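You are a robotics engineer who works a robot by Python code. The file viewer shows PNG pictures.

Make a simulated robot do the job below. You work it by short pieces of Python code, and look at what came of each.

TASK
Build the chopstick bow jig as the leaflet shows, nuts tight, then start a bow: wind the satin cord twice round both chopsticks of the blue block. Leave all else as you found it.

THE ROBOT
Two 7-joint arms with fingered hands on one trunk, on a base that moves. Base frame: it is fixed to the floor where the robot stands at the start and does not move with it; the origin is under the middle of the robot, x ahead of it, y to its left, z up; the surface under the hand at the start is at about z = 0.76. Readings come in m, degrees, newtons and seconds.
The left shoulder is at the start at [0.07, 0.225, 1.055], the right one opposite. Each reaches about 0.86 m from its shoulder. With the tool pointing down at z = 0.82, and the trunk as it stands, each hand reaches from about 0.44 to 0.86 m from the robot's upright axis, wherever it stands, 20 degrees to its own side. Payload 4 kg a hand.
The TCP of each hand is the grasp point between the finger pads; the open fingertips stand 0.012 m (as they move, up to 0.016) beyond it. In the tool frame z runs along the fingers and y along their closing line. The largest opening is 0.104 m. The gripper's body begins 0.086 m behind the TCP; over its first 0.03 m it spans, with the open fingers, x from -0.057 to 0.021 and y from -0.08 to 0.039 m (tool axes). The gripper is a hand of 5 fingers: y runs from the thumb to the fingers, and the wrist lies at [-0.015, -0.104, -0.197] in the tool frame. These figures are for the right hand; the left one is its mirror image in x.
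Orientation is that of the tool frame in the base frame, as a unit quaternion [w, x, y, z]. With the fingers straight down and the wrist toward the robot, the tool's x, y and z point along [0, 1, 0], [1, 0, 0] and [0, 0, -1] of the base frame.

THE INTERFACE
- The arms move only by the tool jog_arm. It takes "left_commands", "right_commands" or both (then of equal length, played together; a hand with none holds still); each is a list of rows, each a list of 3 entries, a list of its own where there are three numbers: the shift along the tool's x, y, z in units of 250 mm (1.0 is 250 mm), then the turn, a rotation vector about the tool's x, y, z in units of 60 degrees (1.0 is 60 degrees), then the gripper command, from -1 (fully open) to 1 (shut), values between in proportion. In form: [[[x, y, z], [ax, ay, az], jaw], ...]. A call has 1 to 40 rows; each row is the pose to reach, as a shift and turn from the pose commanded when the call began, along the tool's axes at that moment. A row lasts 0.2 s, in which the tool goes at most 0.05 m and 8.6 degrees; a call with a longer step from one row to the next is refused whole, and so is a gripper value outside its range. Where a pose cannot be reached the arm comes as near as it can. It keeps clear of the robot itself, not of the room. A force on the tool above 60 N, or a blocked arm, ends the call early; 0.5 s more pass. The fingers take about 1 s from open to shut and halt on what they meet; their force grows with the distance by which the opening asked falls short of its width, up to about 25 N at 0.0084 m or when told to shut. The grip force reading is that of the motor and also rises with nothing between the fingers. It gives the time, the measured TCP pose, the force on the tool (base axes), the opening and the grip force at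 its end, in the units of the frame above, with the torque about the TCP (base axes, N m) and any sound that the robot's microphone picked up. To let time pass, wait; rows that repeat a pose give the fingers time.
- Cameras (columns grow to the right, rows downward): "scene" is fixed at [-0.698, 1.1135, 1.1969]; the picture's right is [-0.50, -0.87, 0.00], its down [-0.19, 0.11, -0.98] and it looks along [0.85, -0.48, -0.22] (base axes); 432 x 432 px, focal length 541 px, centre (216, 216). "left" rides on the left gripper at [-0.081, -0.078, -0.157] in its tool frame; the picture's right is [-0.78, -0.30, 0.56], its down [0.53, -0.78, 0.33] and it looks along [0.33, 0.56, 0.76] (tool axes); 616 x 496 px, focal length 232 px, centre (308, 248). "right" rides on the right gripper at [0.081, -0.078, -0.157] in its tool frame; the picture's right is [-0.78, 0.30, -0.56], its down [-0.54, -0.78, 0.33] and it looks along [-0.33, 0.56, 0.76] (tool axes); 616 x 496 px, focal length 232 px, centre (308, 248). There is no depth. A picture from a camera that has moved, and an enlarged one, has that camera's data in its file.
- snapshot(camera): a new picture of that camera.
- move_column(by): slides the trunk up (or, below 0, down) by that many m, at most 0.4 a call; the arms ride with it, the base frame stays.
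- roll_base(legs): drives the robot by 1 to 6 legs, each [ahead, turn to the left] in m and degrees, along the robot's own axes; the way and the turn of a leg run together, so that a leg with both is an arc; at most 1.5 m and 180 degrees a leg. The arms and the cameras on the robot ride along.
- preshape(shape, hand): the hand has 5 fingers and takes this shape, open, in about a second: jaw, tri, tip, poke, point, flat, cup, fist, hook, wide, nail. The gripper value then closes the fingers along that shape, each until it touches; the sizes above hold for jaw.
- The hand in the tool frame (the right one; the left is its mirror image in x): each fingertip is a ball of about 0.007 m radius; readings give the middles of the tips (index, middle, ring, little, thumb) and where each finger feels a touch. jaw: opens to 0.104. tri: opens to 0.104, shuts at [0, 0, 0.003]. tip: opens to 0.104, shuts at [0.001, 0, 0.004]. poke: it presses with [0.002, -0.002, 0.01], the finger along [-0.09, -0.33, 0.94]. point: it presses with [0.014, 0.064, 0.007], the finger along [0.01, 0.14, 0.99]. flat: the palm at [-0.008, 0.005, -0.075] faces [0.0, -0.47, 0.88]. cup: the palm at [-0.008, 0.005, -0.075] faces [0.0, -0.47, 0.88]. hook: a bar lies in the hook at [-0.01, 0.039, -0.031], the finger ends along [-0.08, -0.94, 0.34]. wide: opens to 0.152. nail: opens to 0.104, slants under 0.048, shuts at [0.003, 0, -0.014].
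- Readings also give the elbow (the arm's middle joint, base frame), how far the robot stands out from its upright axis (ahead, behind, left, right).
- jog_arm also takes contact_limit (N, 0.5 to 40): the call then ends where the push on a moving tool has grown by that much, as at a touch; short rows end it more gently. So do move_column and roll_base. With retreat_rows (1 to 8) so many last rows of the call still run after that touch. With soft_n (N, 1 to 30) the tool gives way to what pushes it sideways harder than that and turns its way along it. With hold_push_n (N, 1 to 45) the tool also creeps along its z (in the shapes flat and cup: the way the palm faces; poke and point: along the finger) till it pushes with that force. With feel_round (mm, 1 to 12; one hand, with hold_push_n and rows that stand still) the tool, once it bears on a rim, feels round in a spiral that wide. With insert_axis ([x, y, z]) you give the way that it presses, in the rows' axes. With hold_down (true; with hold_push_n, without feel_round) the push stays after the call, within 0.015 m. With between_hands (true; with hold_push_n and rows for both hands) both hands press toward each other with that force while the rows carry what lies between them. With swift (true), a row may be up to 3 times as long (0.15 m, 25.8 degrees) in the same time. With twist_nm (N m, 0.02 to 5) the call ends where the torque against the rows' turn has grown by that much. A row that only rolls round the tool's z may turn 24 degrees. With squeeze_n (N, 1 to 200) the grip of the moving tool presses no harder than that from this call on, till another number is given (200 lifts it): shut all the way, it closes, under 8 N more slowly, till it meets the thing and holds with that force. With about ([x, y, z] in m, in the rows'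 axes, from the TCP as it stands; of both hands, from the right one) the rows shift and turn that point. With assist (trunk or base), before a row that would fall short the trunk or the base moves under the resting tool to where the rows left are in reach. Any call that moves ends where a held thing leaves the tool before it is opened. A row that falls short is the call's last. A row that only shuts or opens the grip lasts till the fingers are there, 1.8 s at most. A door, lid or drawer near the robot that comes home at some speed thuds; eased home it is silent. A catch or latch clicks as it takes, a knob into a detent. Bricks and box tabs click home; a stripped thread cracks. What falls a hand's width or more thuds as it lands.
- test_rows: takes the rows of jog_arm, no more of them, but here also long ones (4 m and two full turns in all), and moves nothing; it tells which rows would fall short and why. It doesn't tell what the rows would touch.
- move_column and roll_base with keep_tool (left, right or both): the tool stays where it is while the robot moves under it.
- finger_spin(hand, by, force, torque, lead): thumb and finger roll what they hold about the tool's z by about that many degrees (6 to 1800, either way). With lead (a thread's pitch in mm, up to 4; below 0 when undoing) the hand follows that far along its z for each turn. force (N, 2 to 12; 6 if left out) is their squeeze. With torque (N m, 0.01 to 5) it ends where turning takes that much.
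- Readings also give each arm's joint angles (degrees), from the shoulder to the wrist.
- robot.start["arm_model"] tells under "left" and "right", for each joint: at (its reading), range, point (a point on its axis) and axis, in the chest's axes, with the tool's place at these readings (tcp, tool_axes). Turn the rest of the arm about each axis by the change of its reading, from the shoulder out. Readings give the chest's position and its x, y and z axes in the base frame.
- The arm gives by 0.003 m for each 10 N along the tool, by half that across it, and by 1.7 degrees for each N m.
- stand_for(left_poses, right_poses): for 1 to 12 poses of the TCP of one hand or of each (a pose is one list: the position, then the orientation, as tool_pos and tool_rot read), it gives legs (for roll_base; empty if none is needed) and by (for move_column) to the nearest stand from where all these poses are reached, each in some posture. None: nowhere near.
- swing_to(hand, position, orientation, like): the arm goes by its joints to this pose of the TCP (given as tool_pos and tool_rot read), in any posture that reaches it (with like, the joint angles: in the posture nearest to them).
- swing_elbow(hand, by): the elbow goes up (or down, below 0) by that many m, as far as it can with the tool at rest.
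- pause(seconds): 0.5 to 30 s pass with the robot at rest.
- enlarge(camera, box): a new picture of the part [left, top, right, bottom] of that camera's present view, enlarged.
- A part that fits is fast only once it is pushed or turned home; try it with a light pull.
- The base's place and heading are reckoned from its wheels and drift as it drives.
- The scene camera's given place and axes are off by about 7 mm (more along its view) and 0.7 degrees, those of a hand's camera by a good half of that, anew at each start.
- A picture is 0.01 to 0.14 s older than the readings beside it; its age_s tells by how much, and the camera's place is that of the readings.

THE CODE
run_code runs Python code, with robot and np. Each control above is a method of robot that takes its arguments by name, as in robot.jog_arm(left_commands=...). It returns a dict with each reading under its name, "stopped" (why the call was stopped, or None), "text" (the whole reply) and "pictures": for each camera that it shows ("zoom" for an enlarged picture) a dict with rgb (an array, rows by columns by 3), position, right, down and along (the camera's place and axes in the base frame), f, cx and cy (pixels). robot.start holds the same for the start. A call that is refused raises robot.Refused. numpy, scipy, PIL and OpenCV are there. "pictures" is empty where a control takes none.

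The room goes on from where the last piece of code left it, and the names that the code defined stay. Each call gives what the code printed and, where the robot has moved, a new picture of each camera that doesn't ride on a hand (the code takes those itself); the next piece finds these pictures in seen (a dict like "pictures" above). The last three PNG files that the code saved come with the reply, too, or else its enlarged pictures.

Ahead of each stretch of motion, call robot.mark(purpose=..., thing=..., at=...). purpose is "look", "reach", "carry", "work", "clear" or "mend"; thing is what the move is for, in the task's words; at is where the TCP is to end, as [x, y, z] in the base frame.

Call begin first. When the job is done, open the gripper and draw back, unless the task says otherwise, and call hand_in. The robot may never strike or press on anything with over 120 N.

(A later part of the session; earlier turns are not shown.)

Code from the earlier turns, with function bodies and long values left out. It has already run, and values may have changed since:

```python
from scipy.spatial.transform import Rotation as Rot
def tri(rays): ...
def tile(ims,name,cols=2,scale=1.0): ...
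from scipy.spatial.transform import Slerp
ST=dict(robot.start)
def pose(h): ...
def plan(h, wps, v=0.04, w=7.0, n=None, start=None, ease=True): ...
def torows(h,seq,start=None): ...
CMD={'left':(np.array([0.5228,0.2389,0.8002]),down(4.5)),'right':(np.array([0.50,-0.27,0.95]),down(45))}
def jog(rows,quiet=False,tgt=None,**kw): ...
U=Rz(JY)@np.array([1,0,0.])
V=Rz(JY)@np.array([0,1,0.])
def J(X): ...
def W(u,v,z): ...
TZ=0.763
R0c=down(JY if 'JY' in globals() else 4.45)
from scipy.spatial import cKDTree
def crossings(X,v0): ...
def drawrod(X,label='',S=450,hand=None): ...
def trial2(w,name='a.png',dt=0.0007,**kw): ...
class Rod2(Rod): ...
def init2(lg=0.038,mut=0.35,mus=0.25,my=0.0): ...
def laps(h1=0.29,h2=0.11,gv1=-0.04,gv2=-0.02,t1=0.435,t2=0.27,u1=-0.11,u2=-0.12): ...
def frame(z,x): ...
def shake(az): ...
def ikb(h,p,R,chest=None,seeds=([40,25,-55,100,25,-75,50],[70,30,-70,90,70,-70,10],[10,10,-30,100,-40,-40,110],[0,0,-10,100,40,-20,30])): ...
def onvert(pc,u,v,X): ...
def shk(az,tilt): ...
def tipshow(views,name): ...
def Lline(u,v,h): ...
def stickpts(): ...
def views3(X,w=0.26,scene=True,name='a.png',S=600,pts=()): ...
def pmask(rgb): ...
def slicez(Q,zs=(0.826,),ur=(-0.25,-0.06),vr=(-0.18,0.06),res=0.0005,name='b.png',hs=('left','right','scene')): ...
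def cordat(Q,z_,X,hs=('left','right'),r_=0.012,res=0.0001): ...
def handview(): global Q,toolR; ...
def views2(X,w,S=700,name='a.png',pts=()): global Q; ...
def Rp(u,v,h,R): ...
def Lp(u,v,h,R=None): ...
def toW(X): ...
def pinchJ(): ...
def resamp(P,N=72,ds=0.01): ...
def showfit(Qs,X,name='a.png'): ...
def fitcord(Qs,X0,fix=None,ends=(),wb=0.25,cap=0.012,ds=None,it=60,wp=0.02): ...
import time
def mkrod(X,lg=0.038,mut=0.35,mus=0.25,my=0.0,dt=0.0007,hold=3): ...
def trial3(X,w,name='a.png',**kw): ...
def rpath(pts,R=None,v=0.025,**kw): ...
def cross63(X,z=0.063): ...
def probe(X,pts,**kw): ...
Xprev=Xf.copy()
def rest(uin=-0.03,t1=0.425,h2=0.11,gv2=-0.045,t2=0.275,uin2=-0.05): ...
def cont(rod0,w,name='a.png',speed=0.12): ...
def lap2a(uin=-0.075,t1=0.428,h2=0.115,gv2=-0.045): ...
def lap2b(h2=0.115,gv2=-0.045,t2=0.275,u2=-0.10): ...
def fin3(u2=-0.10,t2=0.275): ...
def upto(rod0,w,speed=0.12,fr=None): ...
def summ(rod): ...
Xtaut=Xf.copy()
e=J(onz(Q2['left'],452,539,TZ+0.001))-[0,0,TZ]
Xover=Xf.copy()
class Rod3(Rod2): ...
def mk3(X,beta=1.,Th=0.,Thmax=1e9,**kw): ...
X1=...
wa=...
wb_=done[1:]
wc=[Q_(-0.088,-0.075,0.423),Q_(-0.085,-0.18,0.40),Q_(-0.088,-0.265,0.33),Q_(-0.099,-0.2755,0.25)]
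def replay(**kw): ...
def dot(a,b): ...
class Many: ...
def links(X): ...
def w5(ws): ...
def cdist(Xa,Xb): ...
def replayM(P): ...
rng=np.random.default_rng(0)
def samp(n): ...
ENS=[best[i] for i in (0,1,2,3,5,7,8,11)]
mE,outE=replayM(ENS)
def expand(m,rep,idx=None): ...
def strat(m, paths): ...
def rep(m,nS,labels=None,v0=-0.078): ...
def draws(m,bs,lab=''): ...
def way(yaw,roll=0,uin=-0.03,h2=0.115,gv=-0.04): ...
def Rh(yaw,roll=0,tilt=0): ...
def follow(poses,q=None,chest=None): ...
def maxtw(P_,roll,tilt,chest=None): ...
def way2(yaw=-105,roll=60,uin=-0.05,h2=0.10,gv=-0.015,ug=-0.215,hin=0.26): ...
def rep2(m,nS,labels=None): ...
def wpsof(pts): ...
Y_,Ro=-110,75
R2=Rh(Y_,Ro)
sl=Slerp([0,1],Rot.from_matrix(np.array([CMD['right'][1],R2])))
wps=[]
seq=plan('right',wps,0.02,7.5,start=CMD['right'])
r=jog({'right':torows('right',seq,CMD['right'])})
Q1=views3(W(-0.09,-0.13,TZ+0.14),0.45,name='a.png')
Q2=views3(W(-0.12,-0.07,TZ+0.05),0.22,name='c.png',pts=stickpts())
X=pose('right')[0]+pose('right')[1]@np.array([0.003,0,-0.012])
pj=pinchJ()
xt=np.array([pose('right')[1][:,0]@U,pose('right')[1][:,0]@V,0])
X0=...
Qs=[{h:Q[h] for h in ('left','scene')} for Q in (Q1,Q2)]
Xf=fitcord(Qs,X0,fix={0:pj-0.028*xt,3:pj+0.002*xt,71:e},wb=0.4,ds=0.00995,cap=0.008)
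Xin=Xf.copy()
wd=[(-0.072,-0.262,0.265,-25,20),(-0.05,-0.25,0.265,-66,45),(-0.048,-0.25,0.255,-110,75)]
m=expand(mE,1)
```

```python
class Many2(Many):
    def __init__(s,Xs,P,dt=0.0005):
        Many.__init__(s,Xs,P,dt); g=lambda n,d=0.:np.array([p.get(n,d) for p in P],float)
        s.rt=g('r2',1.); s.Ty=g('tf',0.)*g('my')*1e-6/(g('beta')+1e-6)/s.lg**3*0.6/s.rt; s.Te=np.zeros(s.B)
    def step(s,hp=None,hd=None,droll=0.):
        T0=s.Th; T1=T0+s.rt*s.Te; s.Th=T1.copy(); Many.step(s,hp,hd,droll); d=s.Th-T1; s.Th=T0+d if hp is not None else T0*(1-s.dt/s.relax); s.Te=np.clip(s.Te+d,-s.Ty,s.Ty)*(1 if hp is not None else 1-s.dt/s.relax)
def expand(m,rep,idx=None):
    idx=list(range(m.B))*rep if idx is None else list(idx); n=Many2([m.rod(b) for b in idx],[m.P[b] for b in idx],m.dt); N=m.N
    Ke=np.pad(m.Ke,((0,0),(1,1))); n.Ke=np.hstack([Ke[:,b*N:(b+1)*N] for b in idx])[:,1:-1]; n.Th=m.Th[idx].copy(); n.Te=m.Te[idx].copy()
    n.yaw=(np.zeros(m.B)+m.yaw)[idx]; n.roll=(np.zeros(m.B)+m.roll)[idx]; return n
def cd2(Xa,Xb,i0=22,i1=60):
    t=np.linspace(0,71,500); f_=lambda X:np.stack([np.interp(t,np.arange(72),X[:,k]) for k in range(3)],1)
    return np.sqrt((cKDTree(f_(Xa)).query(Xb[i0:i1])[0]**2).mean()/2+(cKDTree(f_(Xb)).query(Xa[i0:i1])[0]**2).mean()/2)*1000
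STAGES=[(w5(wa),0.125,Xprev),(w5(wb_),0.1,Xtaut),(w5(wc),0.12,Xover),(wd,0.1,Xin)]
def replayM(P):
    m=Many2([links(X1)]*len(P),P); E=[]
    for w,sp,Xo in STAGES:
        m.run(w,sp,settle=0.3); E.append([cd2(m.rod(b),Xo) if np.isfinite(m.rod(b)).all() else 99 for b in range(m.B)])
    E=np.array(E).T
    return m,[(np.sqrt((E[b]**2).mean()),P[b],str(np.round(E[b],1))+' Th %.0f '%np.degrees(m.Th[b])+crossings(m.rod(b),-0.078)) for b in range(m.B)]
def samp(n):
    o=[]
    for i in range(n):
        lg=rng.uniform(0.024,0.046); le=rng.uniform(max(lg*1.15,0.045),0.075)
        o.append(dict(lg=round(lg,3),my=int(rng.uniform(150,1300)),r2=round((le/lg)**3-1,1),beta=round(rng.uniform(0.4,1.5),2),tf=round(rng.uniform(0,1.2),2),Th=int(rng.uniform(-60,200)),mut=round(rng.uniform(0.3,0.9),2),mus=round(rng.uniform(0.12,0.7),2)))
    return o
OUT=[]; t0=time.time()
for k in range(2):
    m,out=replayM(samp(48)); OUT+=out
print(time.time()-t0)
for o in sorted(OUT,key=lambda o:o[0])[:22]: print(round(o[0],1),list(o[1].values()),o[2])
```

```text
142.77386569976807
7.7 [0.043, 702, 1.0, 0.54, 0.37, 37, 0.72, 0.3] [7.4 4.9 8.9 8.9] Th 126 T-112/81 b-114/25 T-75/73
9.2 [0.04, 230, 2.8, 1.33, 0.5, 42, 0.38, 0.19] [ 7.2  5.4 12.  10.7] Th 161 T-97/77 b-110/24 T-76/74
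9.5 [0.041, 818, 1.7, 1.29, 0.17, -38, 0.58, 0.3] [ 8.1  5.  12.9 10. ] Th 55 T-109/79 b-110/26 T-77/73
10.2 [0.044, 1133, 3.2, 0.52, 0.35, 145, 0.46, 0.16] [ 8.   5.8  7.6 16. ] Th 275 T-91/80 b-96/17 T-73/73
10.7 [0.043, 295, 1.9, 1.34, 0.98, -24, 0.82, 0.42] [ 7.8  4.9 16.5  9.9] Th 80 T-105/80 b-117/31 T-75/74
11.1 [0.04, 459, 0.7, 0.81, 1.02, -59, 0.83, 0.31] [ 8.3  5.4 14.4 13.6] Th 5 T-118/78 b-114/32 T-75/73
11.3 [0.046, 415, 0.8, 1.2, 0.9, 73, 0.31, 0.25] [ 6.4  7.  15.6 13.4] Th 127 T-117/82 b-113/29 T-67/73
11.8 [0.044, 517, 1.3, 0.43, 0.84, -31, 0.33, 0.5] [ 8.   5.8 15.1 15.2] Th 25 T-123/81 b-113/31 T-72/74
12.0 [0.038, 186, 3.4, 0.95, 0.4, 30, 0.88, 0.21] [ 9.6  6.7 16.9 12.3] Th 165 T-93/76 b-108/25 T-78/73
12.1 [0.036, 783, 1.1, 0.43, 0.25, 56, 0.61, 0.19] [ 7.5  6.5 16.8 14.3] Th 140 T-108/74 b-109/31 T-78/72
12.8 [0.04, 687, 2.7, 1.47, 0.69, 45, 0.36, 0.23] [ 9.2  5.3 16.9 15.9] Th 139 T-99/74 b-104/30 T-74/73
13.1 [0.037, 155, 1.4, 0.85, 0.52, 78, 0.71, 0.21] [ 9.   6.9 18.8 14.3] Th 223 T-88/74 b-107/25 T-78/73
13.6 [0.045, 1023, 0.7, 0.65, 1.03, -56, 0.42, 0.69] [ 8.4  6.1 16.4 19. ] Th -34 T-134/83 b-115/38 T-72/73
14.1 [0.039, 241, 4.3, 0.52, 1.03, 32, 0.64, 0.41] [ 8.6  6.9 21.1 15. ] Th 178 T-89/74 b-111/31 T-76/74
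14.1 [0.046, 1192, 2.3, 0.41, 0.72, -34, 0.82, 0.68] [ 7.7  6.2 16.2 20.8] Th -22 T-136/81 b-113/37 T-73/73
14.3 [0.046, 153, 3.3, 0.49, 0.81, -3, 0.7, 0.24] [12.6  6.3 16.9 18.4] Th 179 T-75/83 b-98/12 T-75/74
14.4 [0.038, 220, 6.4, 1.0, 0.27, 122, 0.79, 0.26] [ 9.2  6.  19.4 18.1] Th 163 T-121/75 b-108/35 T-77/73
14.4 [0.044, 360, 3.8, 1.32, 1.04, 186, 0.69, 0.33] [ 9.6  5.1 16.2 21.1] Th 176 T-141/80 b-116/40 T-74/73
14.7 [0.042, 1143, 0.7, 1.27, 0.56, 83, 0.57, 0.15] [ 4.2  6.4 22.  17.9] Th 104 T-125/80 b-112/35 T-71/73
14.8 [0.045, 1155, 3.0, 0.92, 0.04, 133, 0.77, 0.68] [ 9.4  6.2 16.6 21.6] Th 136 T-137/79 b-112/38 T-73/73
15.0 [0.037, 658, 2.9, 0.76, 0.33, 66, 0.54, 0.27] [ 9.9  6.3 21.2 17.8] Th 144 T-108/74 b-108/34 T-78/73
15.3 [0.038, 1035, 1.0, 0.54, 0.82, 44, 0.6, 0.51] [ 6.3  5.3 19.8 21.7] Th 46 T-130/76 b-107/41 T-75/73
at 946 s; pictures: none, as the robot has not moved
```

```python
ENS2=[o[1] for o in sorted(OUT,key=lambda o:o[0])[:7]]+[dict(ENS[5],tf=0)]
mE,outE=replayM(ENS2)
def wayB(p1=(-0.105,-0.24,0.155),p2=(-0.17,-0.20,0.105),p3=(-0.215,-0.14,0.085),p4=(-0.22,-0.07,0.085),p5=(-0.215,0.0,0.085),y=(Y_,)*5,r=(Ro,)*5):
    return [p+(a,b) for p,a,b in zip((p1,p2,p3,p4,p5),y,r)]
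kws=[dict(),
 dict(p1=(-0.075,-0.245,0.16),p2=(-0.15,-0.20,0.11)),
 dict(p1=(-0.075,-0.23,0.17),p2=(-0.14,-0.17,0.125),p3=(-0.195,-0.125,0.115),p4=(-0.21,-0.07,0.09),p5=(-0.21,0,0.085)),
 dict(p1=(-0.09,-0.26,0.14),p2=(-0.16,-0.22,0.08),p3=(-0.21,-0.15,0.065),p4=(-0.215,-0.07,0.065),p5=(-0.21,-0.01,0.07)),
 dict(p1=(-0.075,-0.245,0.16),p2=(-0.15,-0.20,0.11),p3=(-0.205,-0.14,0.09),p4=(-0.21,-0.07,0.09),p5=(-0.21,0,0.09),y=(-118,)*5,r=(88,)*5),
 dict(p1=(-0.06,-0.22,0.16),p2=(-0.13,-0.18,0.11),p3=(-0.20,-0.14,0.09),p4=(-0.21,-0.07,0.085),p5=(-0.21,0,0.085))]
ways=[wayB(**k) for k in kws]
m=expand(mE,len(ways)); m.run(strat(m,ways)); rep2(m,len(ways)); fr=draws(m,range(0,48,8),'gap')+draws(m,range(1,48,8),'gap')+draws(m,range(7,48,8),'gap'); tile(fr,'a.png',6)
```

```text
way 0 
    w -2.21 -2.13 y 0.58 Th  355 Tm 0.1  [-188, -24] x-179/13 T-118/75 b-110/25 T-75/73
    w -2.20 -2.12 y 0.60 Th  385 Tm 0.1  [-188, -23] x-175/8 T-103/75 b-107/23 T-76/74
    w -2.21 -2.13 y 0.59 Th  277 Tm 0.1  [-188, -27] x-180/17 T-113/74 b-107/26 T-77/73
    w -2.22 -2.13 y 0.57 Th  484 Tm 0.1  [-187, -25] b-162/5 T-95/74 b-84/9 T-68/73
    w -2.21 -2.13 y 0.59 Th  334 Tm 0.1  [-186, -26] b-167/10 T-98/75 b-116/27 T-75/74
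    w -2.22 -2.13 y 0.58 Th  236 Tm 0.2  [-190, -23] x-182/13 T-124/75 b-110/32 T-75/73
    w -2.22 -2.13 y 0.58 Th  354 Tm 0.1  [-188, -32] x-188/18 T-118/74 b-103/23 T-68/73
    w -2.22 -2.13 y 0.59 Th  360 Tm 0.1  [-187, -31] x-188/19 T-131/75 b-111/26 T-71/73
way 1 
    w -2.21 -2.13 y 0.58 Th  360 Tm 0.1  [-187, -24] x-175/13 T-116/75 b-110/25 T-75/73
    w -2.20 -2.12 y 0.60 Th  390 Tm 0.2  [-188, -23] x-172/6 T-104/74 b-105/19 T-76/74
    w -2.21 -2.13 y 0.59 Th  278 Tm 0.1  [-188, -27] x-179/18 T-113/74 b-107/26 T-77/73
    w -2.22 -2.13 y 0.57 Th  484 Tm 0.1  [-187, -25] b-162/5 T-95/74 b-84/9 T-68/73
    w -2.21 -2.13 y 0.59 Th  360 Tm 0.1  [-184, -24] b-141/2 T-87/77 b-116/24 T-76/73
    w -2.22 -2.13 y 0.58 Th  241 Tm 0.2  [-189, -23] x-179/13 T-123/75 b-110/32 T-75/73
    w -2.22 -2.13 y 0.58 Th  353 Tm 0.1  [-188, -32] x-188/18 T-118/75 b-103/24 T-68/73
    w -2.22 -2.13 y 0.59 Th  363 Tm 0.1  [-187, -30] x-187/19 T-131/75 b-112/26 T-71/73
way 2 
    w -2.21 -2.13 y 0.58 Th  363 Tm 0.1  [-183, -24] x-171/14 T-116/75 b-110/25 T-75/73
    w -2.20 -2.12 y 0.60 Th  396 Tm 0.2  [-183, -23] b-168/6 T-101/75 b-105/19 T-76/73
    w -2.21 -2.13 y 0.59 Th  279 Tm 0.1  [-182, -26] x-174/18 T-113/74 b-107/26 T-77/73
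    w -2.22 -2.13 y 0.57 Th  485 Tm 0.1  [-180, -27] b-161/10 T-93/74 b-83/9 T-68/73
    w -2.21 -2.13 y 0.59 Th  362 Tm 0.1  [-180, -24] b-140/2 T-87/77 b-115/23 T-76/72
    w -2.22 -2.13 y 0.58 Th  246 Tm 0.2  [-184, -23] x-172/13 T-122/75 b-111/32 T-75/73
    w -2.22 -2.13 y 0.58 Th  358 Tm 0.1  [-183, -31] x-183/18 T-118/75 b-104/24 T-68/73
    w -2.22 -2.13 y 0.59 Th  362 Tm 0.1  [-182, -30] x-183/20 T-131/75 b-111/26 T-71/73
way 3 
    w -2.18 -2.11 y 0.62 Th  349 Tm 0.1  [-189, -24] x-175/19 T-113/75 b-111/25 T-75/73
    w -2.17 -2.10 y 0.67 Th  378 Tm 0.1  [-190, -23] x-174/13 T-100/74 b-109/24 T-76/74
    w -2.18 -2.11 y 0.63 Th  270 Tm 0.1  [-189, -25] x-176/21 T-111/74 b-107/26 T-77/73
    w -2.19 -2.11 y 0.60 Th  489 Tm 0.1  [-188, -25] b-166/12 T-91/74 b-87/11 T-69/73
    w -2.18 -2.11 y 0.64 Th  317 Tm 0.6  [-189, -24] x-178/12 T-100/75 b-110/22 T-76/73
    w -2.18 -2.11 y 0.63 Th  226 Tm 0.2  [-190, -23] x-175/18 T-122/75 b-110/31 T-75/73
    w -2.18 -2.11 y 0.62 Th  342 Tm 0.1  [-188, -27] x-184/25 T-117/75 b-104/24 T-68/73
    w -2.18 -2.11 y 0.62 Th  360 Tm 0.1  [-187, -27] x-179/24 T-127/76 b-113/26 T-71/73
way 4 
    w -2.22 -2.13 y 0.58 Th  343 Tm 0.1  [-184, -30] x-175/16 T-115/75 b-111/25 T-75/73
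    w -2.21 -2.13 y 0.60 Th  372 Tm 0.2  [-185, -29] x-171/7 T-103/75 b-106/19 T-76/74
    w -2.22 -2.13 y 0.59 Th  264 Tm 0.1  [-184, -33] x-177/19 T-112/74 b-107/26 T-77/73
    w -2.23 -2.14 y 0.57 Th  464 Tm 0.1  [-184, -31] b-165/6 T-96/74 b-84/13 T-67/73
    w -2.22 -2.13 y 0.59 Th  340 Tm 0.1  [-181, -30] b-144/4 T-87/77 b-116/25 T-76/73
    w -2.22 -2.13 y 0.58 Th  228 Tm 0.2  [-185, -29] x-177/15 T-121/75 b-111/31 T-75/73
    w -2.23 -2.13 y 0.58 Th  338 Tm 0.1  [-186, -39] x-187/21 T-116/75 b-104/24 T-68/73
    w -2.22 -2.13 y 0.59 Th  342 Tm 0.1  [-185, -38] x-187/23 T-130/75 b-112/26 T-71/73
way 5 
    w -2.21 -2.13 y 0.58 Th  414 Tm 0.1  [-180, -21] b-149/3 T-96/74 b-103/16 T-77/73
    w -2.20 -2.12 y 0.60 Th  401 Tm 0.1  [-183, -23] b-163/4 T-102/75 b-102/13 T-76/73
    w -2.21 -2.13 y 0.59 Th  311 Tm 0.1  [-182, -25] b-167/10 T-103/74 b-103/20 T-77/73
    w -2.22 -2.13 y 0.57 Th  489 Tm 0.1  [-181, -26] b-160/8 T-94/74 b-82/9 T-67/73
    w -1.21 -1.13 y 0.59 Th  264 Tm 0.4  [-165, -110] x-172/74 T-79/75 b-111/19 T-77/72
    w -2.22 -2.13 y 0.58 Th  249 Tm 0.2  [-184, -23] x-172/13 T-121/76 b-111/31 T-75/73
    w -2.22 -2.13 y 0.58 Th  395 Tm 0.1  [-183, -29] b-170/10 T-107/74 b-95/9 T-69/73
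    w -2.22 -2.13 y 0.59 Th  365 Tm 0.1  [-182, -31] x-182/21 T-130/75 b-112/26 T-71/73
at 946 s; pictures: a.png
```

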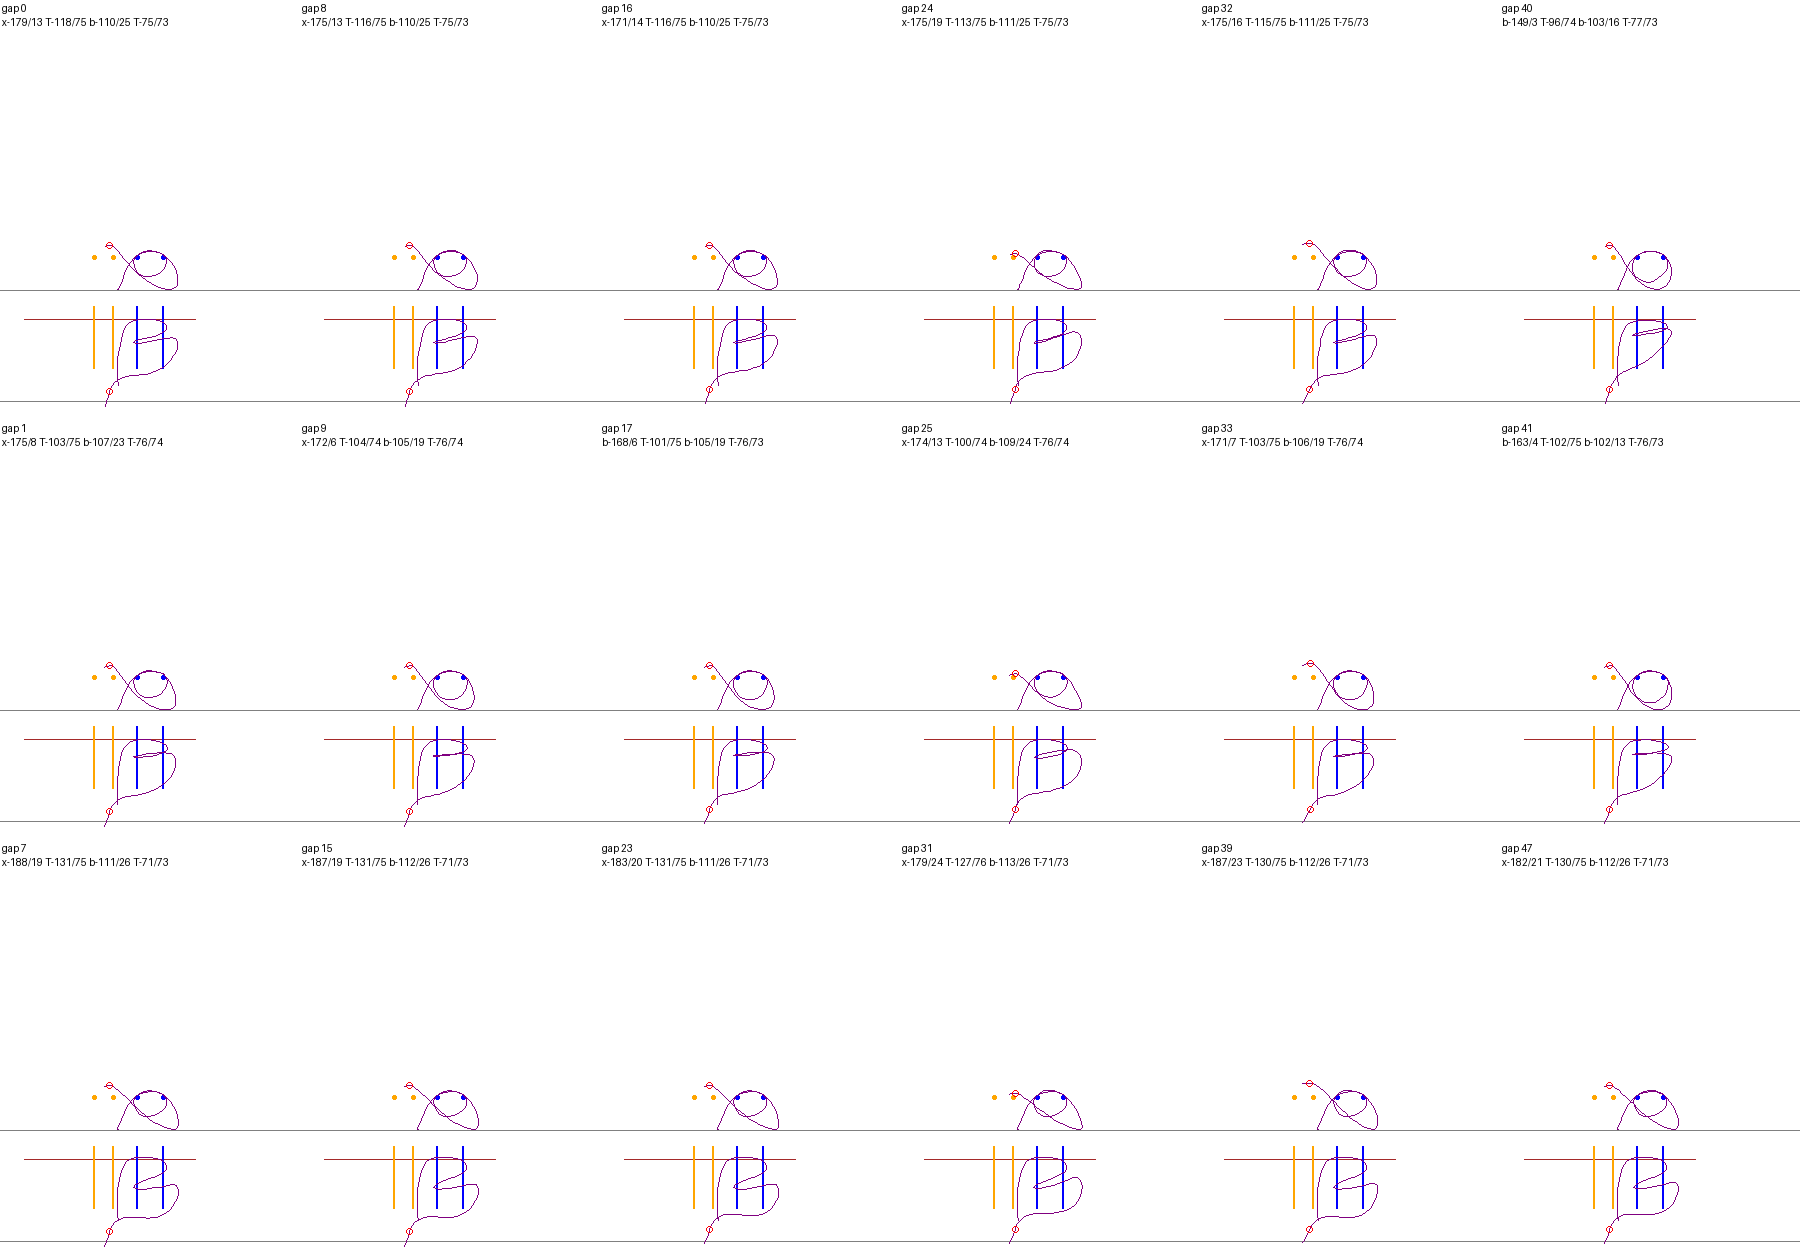

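```python
r=rpath([(-0.085,-0.25,0.16),(-0.155,-0.205,0.105),(-0.208,-0.14,0.085)],R=R2,v=0.02); print(ST['right_joint angles'])
Q2=views3(W(-0.14,-0.09,TZ+0.05),0.27,name='c.png',pts=stickpts())
```

```text
t=949.6 right: pos [ 0.4225 -0.147   0.8471] yaw -106.27 z [ 0.2577  0.9319 -0.2552] F [0.1, -0.8, -0.2] T [0.0, -0.01, 0.05] w 0.0 g 14.0 stop None
    right joints allow a turn about the tool's z of: [110.0, -360.0]
    meas-cmd mm [-0.   1.   2.5] deg [0.26 0.14 0.04]
[39.7, 54.1, -62.2, 98.4, 88.0, -49.9, 133.0]
at 950 s; pictures: scene, c.png
```

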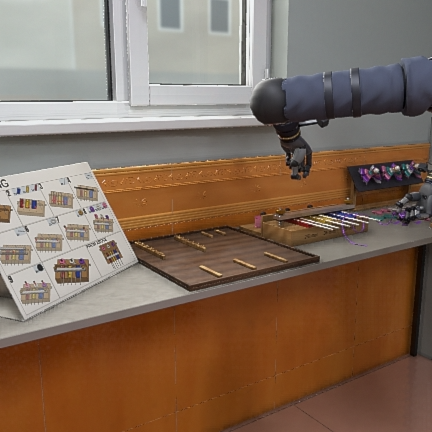

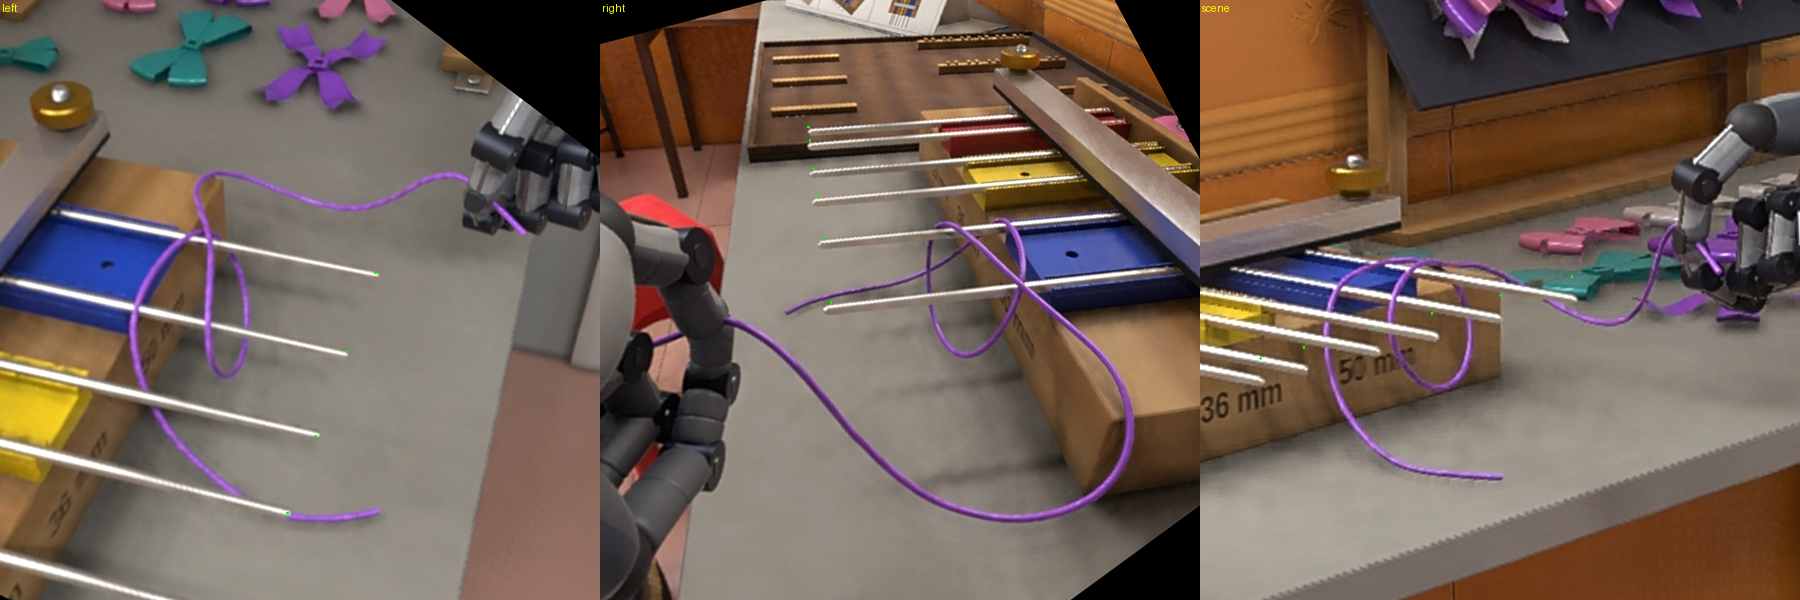

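```python
pj=pinchJ(); print(pj); xt=np.array([pose('right')[1][:,0]@U,pose('right')[1][:,0]@V,0])
for nm,(a,b) in dict(corner=((215,173),(530,400)),low=((355,208),(400,517)),A=((207,310),(345,225))).items():
    try: print(nm,J(tri([(Q2['left'],*a),(Q2['right'],*b)])[0] if isinstance(tri([(Q2['left'],*a),(Q2['right'],*b)]),tuple) else tri([(Q2['left'],*a),(Q2['right'],*b)]))-[0,0,TZ])
    except Exception as ex: print(ex)
X0=resamp([pj-0.028*xt,pj,pj+0.02*xt+[0,-0.003,-0.008],(-0.16,-0.175,0.052),(-0.125,-0.19,0.04),(-0.09,-0.18,0.045),(-0.078,-0.15,0.054),(-0.088,-0.103,0.07),(-0.10,-0.075,0.075),(-0.108,-0.053,0.067),(-0.113,-0.044,0.05),(-0.117,-0.053,0.03),(-0.115,-0.08,0.02),(-0.105,-0.107,0.035),(-0.093,-0.109,0.059),(-0.08,-0.078,0.072),(-0.079,-0.053,0.067),(-0.088,-0.031,0.04),(-0.113,-0.018,0.014),(-0.155,-0.01,0.001),e])
Xf=fitcord([Q2],X0,fix={0:pj-0.028*xt,3:pj+0.002*xt,71:e},wb=0.3,ds=0.00995,cap=0.012)
showfit([Q2],Xf); print(crossings(Xf,-0.053),'|',crossings(Xf,-0.078),'|',crossings(Xf,-0.103)); Xfr=Xf.copy(); pjfr=pj.copy()
print([(i,)+tuple(np.round(Xf[i]*1000).astype(int).tolist()) for i in range(0,56,2)])
we=[(-0.085,-0.25,0.16,Y_,Ro),(-0.155,-0.205,0.105,Y_,Ro),(-0.208,-0.14,0.087,Y_,Ro)]
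mF=expand(mE,1); mF.run(we,0.1)
for b in range(mF.B): print(round(cdist(mF.rod(b),Xfr),1),crossings(mF.rod(b),-0.053),'|',crossings(mF.rod(b),-0.103),np.round(mF.rod(b)[[10,14,18]]*1000).astype(int).tolist())
```

```text
[-0.2079 -0.139   0.0874]
too many values to unpack (expected 2)
too many values to unpack (expected 2)
too many values to unpack (expected 2)
len 0.679
ds 9.97792042166067 cost 404.5295424309239
T-109/64 b-116/31 T-78/64 | T-102/71 b-116/18 T-83/72 | T-89/68 b-108/24 T-89/68
[(0, -233, -130, 86), (2, -216, -139, 86), (4, -197, -145, 87), (6, -182, -156, 78), (8, -171, -163, 63), (10, -160, -172, 48), (12, -145, -180, 37), (14, -127, -186, 30), (16, -107, -189, 30), (18, -88, -186, 36), (20, -74, -176, 46), (22, -71, -159, 55), (24, -74, -140, 59), (26, -84, -123, 63), (28, -89, -104, 68), (30, -99, -88, 71), (32, -105, -69, 69), (34, -110, -51, 63), (36, -115, -45, 46), (38, -117, -55, 29), (40, -117, -72, 20), (42, -113, -92, 18), (44, -106, -107, 29), (46, -99, -112, 47), (48, -91, -113, 65), (50, -87, -95, 70), (52, -83, -75, 72), (54, -79, -57, 67)]
15.5 T-121/67 b-117/34 T-76/67 | T-108/67 b-100/40 T-82/68 [[-164, -173, 50], [-142, -191, 22], [-109, -186, 2]]
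15.4 T-106/67 b-111/34 T-76/67 | T-97/67 b-101/36 T-84/68 [[-167, -174, 49], [-145, -190, 19], [-111, -184, 2]]
15.2 T-117/67 b-113/33 T-77/67 | T-103/67 b-98/41 T-83/68 [[-164, -173, 50], [-141, -191, 23], [-109, -187, 3]]
11.3 T-94/67 b-94/16 T-71/67 | T-79/66 b-87/27 T-75/67 [[-158, -175, 58], [-129, -191, 36], [-91, -183, 32]]
5.7 T-110/67 b-121/38 T-77/67 | T-87/68 b-103/39 T-83/67 [[-163, -174, 51], [-137, -189, 26], [-99, -190, 21]]
16.7 T-126/67 b-119/40 T-76/67 | T-115/67 b-98/45 T-82/68 [[-165, -172, 49], [-142, -191, 21], [-109, -191, 3]]
17.2 T-119/67 b-112/32 T-68/66 | T-113/67 b-96/37 T-77/67 [[-164, -179, 55], [-144, -197, 27], [-115, -189, 3]]
18.6 T-132/67 b-121/34 T-72/66 | T-125/67 b-99/39 T-80/67 [[-163, -179, 57], [-142, -198, 29], [-115, -189, 3]]
at 950 s; pictures: a.png
```

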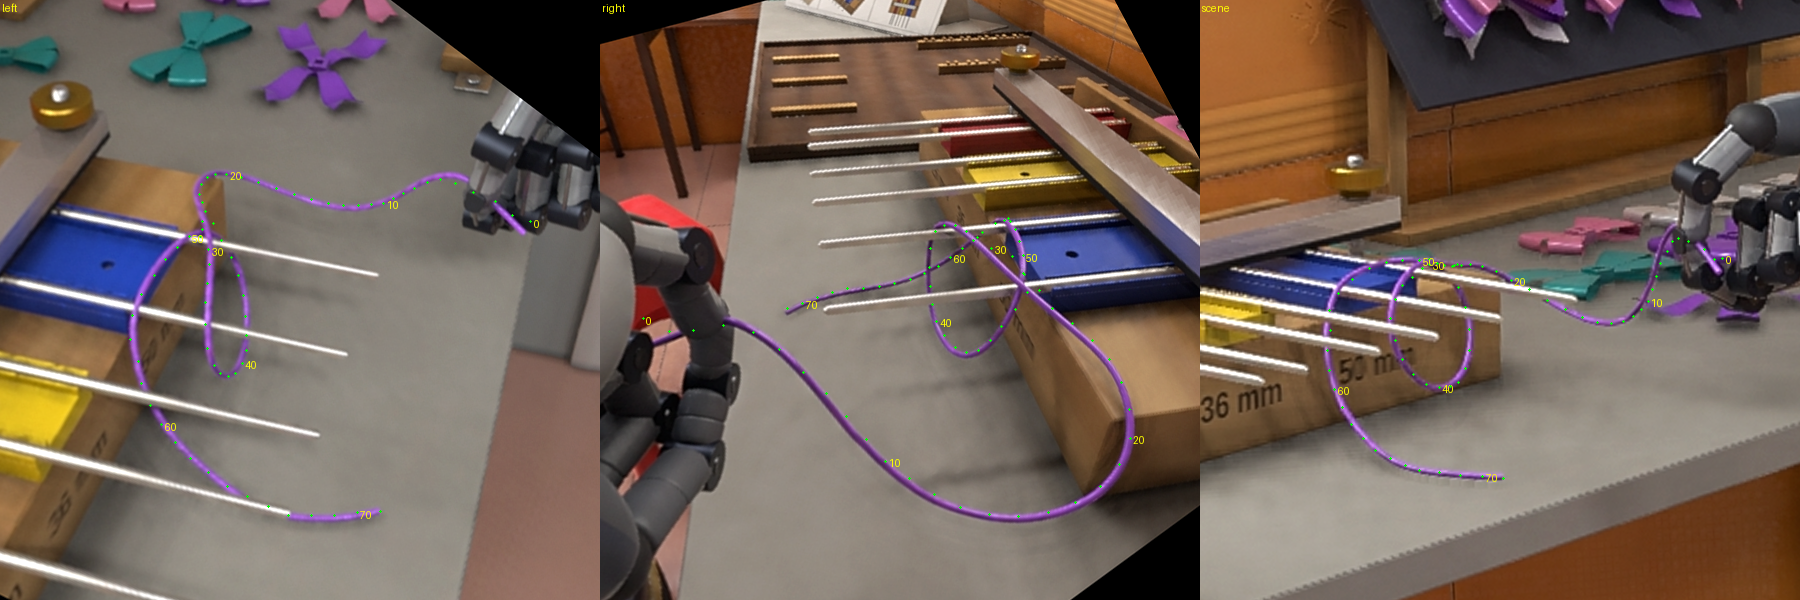

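```python
def setshape(m,X,yaw):
    Y=X.copy(); k=45
    for i in range(k+1,72): d=X[i]-Y[i-1]; Y[i]=Y[i-1]+0.01*d/np.linalg.norm(d)
    for i in range(k-1,-1,-1): d=X[i]-Y[i+1]; Y[i]=Y[i+1]+0.01*d/np.linalg.norm(d)
    Y[:,2]=np.maximum(Y[:,2],0.0012); t=np.array([-np.sin(np.radians(yaw)),np.cos(np.radians(yaw)),0]); Y[:4]=Y[4]-np.arange(4,0,-1)[:,None]*0.01*t
    m.X=np.ascontiguousarray(np.vstack([Y]*m.B).T); m.V[:]=0; m.Kp=m.X[:,:-2]-2*m.X[:,1:-1]+m.X[:,2:]; m.cnt=0; return m
Xs=Xfr.copy(); Xs[26:34,2]+=np.array([0.001,0.002,0.003,0.003,0.003,0.003,0.004,0.003]); Xs[34]+=[0,0.002,0.002]
mS=setshape(expand(mF,1,[3,4,4,0,1,2,6,7]),Xs,Y_)
mS.Ke[:]=np.hstack([np.pad(mF.Ke,((0,0),(1,1)))[:,4*72:5*72]]*8)[:,1:-1]; mS.Th[2]+=1.5
mS.run([tuple(pjfr)+(Y_,Ro)],0.05,settle=0.6)
for b in range(mS.B): print(round(cdist(mS.rod(b),Xfr),1),crossings(mS.rod(b),-0.053),'|',crossings(mS.rod(b),-0.103),np.round(mS.rod(b)[[10,14,18]]*1000).astype(int).tolist())
def wayC(*ps): return [p+(Y_,Ro) for p in ps]
ways=[wayC((-0.212,-0.11,0.085),(-0.215,-0.06,0.085),(-0.212,0,0.085)),
      wayC((-0.215,-0.125,0.06),(-0.215,-0.06,0.06),(-0.212,-0.01,0.07)),
      wayC((-0.228,-0.125,0.06),(-0.228,-0.06,0.06),(-0.215,-0.005,0.075)),
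      wayC((-0.24,-0.13,0.065),(-0.24,-0.06,0.065),(-0.22,-0.005,0.075)),
      wayC((-0.222,-0.13,0.05),(-0.222,-0.07,0.05),(-0.215,-0.01,0.065)),
      wayC((-0.225,-0.12,0.072),(-0.225,-0.06,0.072),(-0.212,-0.0,0.08))]
m=expand(mS,len(ways)); m.run(strat(m,ways),0.09); rep2(m,len(ways)); fr=draws(m,range(0,48,8),'gap')+draws(m,range(1,48,8),'gap')+draws(m,range(7,48,8),'gap'); tile(fr,'a.png',6)
```

```text
15.1 T-104/67 b-114/23 T-79/66 | T-87/69 b-106/20 T-87/66 [[-167, -163, 42], [-142, -168, 12], [-105, -159, 7]]
3.2 T-108/67 b-118/26 T-80/67 | T-86/70 b-106/24 T-85/67 [[-160, -172, 54], [-129, -186, 33], [-90, -182, 36]]
3.4 T-109/67 b-117/26 T-80/67 | T-87/70 b-105/25 T-85/67 [[-159, -173, 55], [-128, -187, 35], [-90, -183, 37]]
17.4 T-102/67 b-112/22 T-80/66 | T-85/68 b-104/19 T-87/66 [[-167, -159, 41], [-143, -162, 10], [-106, -152, 4]]
18.8 T-103/67 b-106/17 T-80/66 | T-93/67 b-96/18 T-83/67 [[-172, -165, 41], [-150, -167, 9], [-115, -151, 2]]
17.0 T-106/66 b-112/21 T-80/67 | T-93/66 b-102/20 T-87/67 [[-170, -162, 40], [-148, -168, 9], [-111, -159, 2]]
16.1 T-98/67 b-109/18 T-79/66 | T-83/68 b-102/18 T-85/66 [[-165, -165, 46], [-140, -167, 15], [-105, -153, 9]]
15.1 T-101/67 b-116/24 T-79/66 | T-79/67 b-109/20 T-87/66 [[-164, -162, 44], [-138, -166, 15], [-101, -156, 9]]
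way 0 
    w -2.22 -2.13 y 0.58 Th  498 Tm 0.1  [-183, -24] b-150/10 T-86/76 b-107/13 T-81/73
    w -2.22 -2.13 y 0.58 Th  335 Tm 0.1  [-183, -24] b-152/5 T-99/76 b-112/12 T-80/74
    w -2.22 -2.13 y 0.58 Th  411 Tm 0.1  [-184, -26] b-158/6 T-100/75 b-111/13 T-80/74
    w -2.22 -2.13 y 0.58 Th  326 Tm 0.1  [-181, -22] b-142/10 T-89/76 b-109/11 T-81/72
    w -2.21 -2.12 y 0.60 Th  336 Tm 0.1  [-185, -21] b-154/1 T-103/74 b-99/7 T-79/74
    w -2.22 -2.13 y 0.59 Th  247 Tm 0.1  [-184, -21] b-150/4 T-100/74 b-109/11 T-82/73
    w -2.22 -2.13 y 0.59 Th  295 Tm 0.1  [-179, -28] b-149/20 T-81/75 b-104/6 T-79/73
    w -2.22 -2.13 y 0.59 Th  296 Tm 0.1  [-180, -24] b-142/13 T-88/76 b-114/12 T-81/73
way 1 
    w -2.19 -2.11 y 0.61 Th  494 Tm 0.1  [-191, -23] b-157/8 T-90/76 b-110/12 T-81/73
    w -2.18 -2.11 y 0.63 Th  324 Tm 0.1  [-191, -23] b-166/11 T-99/75 b-112/13 T-80/74
    w -2.18 -2.11 y 0.63 Th  402 Tm 0.1  [-191, -24] b-169/13 T-100/75 b-111/13 T-80/74
    w -2.18 -2.11 y 0.62 Th  328 Tm 0.1  [-191, -21] b-141/3 T-91/76 b-110/10 T-82/73
    w -2.18 -2.10 y 0.65 Th  332 Tm 0.1  [-192, -22] b-164/6 T-100/74 b-101/6 T-79/74
    w -2.18 -2.11 y 0.62 Th  235 Tm 0.1  [-192, -22] b-165/8 T-99/74 b-110/11 T-82/73
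    w -2.18 -2.11 y 0.62 Th  301 Tm 0.1  [-189, -23] b-150/11 T-83/76 b-105/5 T-80/73
    w -2.18 -2.11 y 0.62 Th  299 Tm 0.1  [-190, -22] b-143/5 T-89/76 b-113/12 T-81/73
way 2 
    w -2.20 -2.12 y 0.60 Th  498 Tm 0.1  [-189, -22] b-152/5 T-87/76 b-107/12 T-82/73
    w -2.20 -2.12 y 0.61 Th  330 Tm 0.1  [-190, -23] b-160/5 T-99/75 b-112/13 T-80/74
    w -2.20 -2.12 y 0.61 Th  407 Tm 0.1  [-190, -24] b-165/8 T-100/75 b-112/13 T-80/74
    w -2.19 -2.11 y 0.61 Th  326 Tm 0.1  [-190, -20] b-143/5 T-90/76 b-110/11 T-81/73
    w -2.19 -2.11 y 0.63 Th  333 Tm 0.1  [-191, -21] b-162/3 T-101/74 b-100/6 T-79/74
    w -2.19 -2.11 y 0.61 Th  238 Tm 0.1  [-191, -21] b-161/5 T-100/74 b-110/11 T-82/73
    w -2.19 -2.11 y 0.61 Th  298 Tm 0.1  [-187, -24] b-150/14 T-83/75 b-106/6 T-79/73
    w -2.20 -2.12 y 0.61 Th  298 Tm 0.1  [-188, -21] b-142/7 T-89/76 b-113/12 T-81/73
way 3 
    w -2.20 -2.12 y 0.60 Th  469 Tm 0.1  [-196, -23] x-172/8 T-103/74 b-110/11 T-81/73
    w -2.20 -2.12 y 0.61 Th  329 Tm 0.1  [-195, -22] b-160/5 T-99/75 b-112/13 T-80/74
    w -2.20 -2.12 y 0.61 Th  404 Tm 0.1  [-195, -23] b-167/7 T-101/75 b-111/13 T-80/74
    w -2.19 -2.11 y 0.61 Th  323 Tm 0.1  [-194, -20] b-145/6 T-89/76 b-109/11 T-81/73
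    w -2.19 -2.11 y 0.63 Th  329 Tm 0.1  [-196, -20] b-164/3 T-102/74 b-100/7 T-79/74
    w -2.19 -2.11 y 0.61 Th  233 Tm 0.1  [-196, -20] b-165/4 T-101/74 b-109/11 T-82/73
    w -2.19 -2.11 y 0.61 Th  282 Tm 0.1  [-194, -22] b-161/7 T-96/75 b-102/5 T-79/74
    w -2.20 -2.12 y 0.61 Th  292 Tm 0.1  [-193, -21] b-146/9 T-88/76 b-113/12 T-81/73
way 4 
    w -2.17 -2.10 y 0.69 Th  492 Tm 0.1  [-200, -17] b-159/8 T-90/76 b-110/12 T-81/73
    w -2.17 -2.10 y 0.73 Th  320 Tm 0.1  [-237, -2] b-169/11 T-100/75 b-112/13 T-80/74
    w -2.17 -2.10 y 0.73 Th  400 Tm 0.1  [-237, -2] x-171/13 T-100/75 b-112/13 T-80/74
    w -2.17 -2.10 y 0.72 Th  325 Tm 0.1  [-201, -16] b-144/2 T-90/76 b-109/9 T-82/73
    w -2.16 -2.10 y 0.75 Th  331 Tm 0.1  [-233, -3] b-166/5 T-100/74 b-100/6 T-79/74
    w -2.17 -2.10 y 0.71 Th  232 Tm 0.1  [-201, -17] b-167/7 T-99/74 b-110/11 T-82/73
    w -2.17 -2.10 y 0.72 Th  301 Tm 0.1  [-200, -17] b-150/9 T-86/76 b-108/6 T-79/73
    w -2.17 -2.10 y 0.70 Th  299 Tm 0.1  [-200, -16] b-143/3 T-89/76 b-113/11 T-81/73
way 5 
    w -2.21 -2.12 y 0.60 Th  482 Tm 0.1  [-186, -20] b-161/4 T-101/75 b-110/11 T-81/73
    w -2.21 -2.12 y 0.61 Th  339 Tm 0.1  [-185, -21] b-150/3 T-99/75 b-112/13 T-80/74
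    w -2.21 -2.12 y 0.61 Th  415 Tm 0.1  [-185, -22] b-156/4 T-100/75 b-112/13 T-80/74
    w -2.20 -2.12 y 0.61 Th  328 Tm 0.1  [-184, -18] b-140/7 T-89/76 b-108/11 T-81/73
    w -2.20 -2.12 y 0.62 Th  339 Tm 0.1  [-186, -19] b-154/2 T-102/74 b-100/7 T-79/74
    w -2.20 -2.12 y 0.61 Th  247 Tm 0.1  [-186, -18] b-151/2 T-100/74 b-110/11 T-82/73
    w -2.20 -2.12 y 0.61 Th  299 Tm 0.1  [-182, -24] b-147/16 T-81/75 b-103/6 T-79/73
    w -2.21 -2.12 y 0.61 Th  299 Tm 0.1  [-182, -20] b-140/9 T-89/76 b-113/12 T-81/73
at 950 s; pictures: a.png
```

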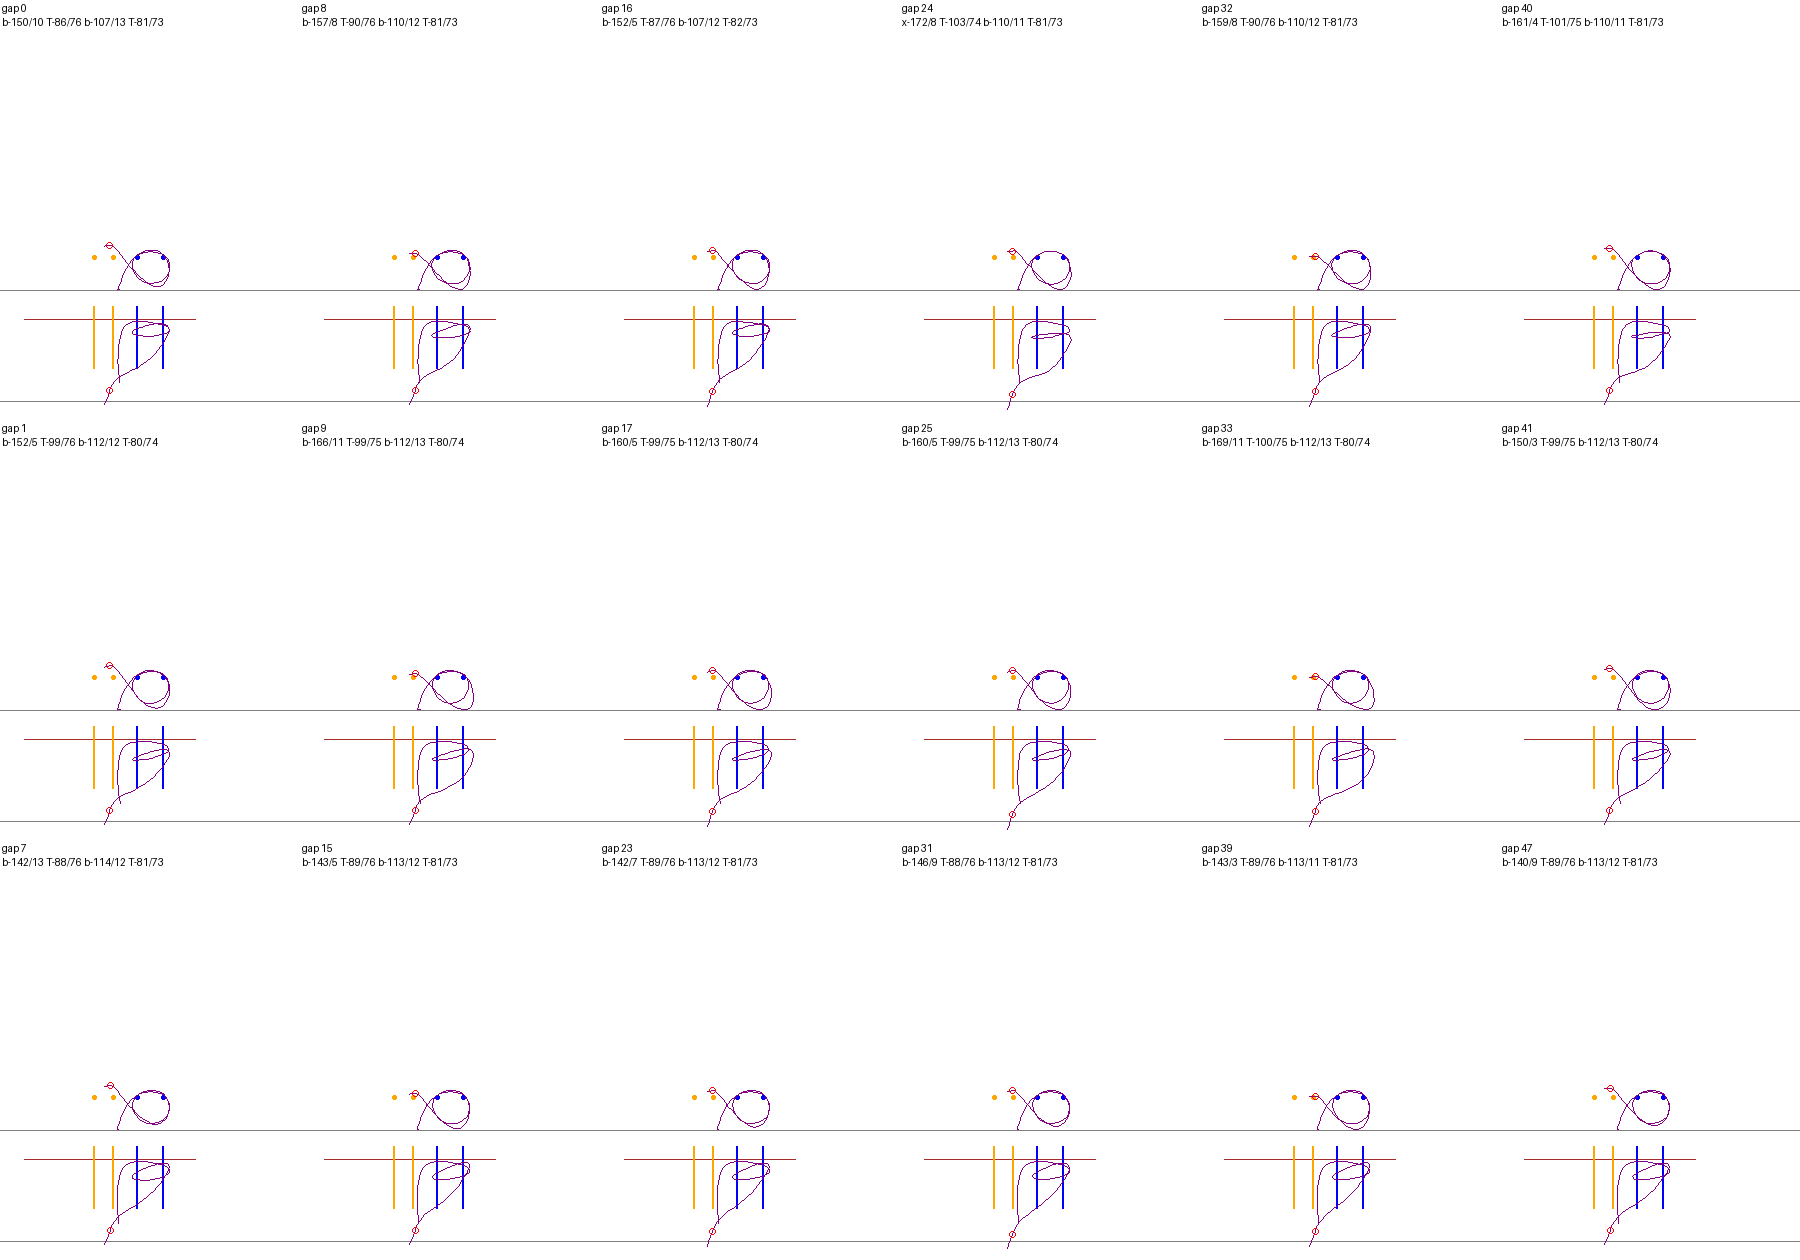

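```python
wg=[(-0.224,-0.122,0.066),(-0.226,-0.06,0.064),(-0.214,-0.01,0.077)]
r=rpath(wg,R=R2,v=0.018); print(ST['right_joint angles'])
Q2=views3(W(-0.14,-0.06,TZ+0.05),0.25,name='c.png',pts=stickpts())
slicez(Q2,(0.826,),name=None)
```

```text
t=952.0 right: pos [ 0.4045 -0.0175  0.8387] yaw -106.19 z [ 0.255   0.9326 -0.2552] F [0.0, 0.6, -0.5] T [0.0, -0.01, 0.02] w 0.0 g 14.1 stop None
    right joints allow a turn about the tool's z of: [100.0, -360.0]
    meas-cmd mm [-2.   1.3  2.1] deg [0.26 0.16 0.2 ]
[41.0, 39.2, -67.5, 101.7, 67.1, -50.4, 155.8]
h 63: [(-78, -72), (-90, -107), (-104, -56), (-106, -54), (-109, -50), (-124, -61), (-128, -70), (-188, -31)]
at 952 s; pictures: scene, c.png
```

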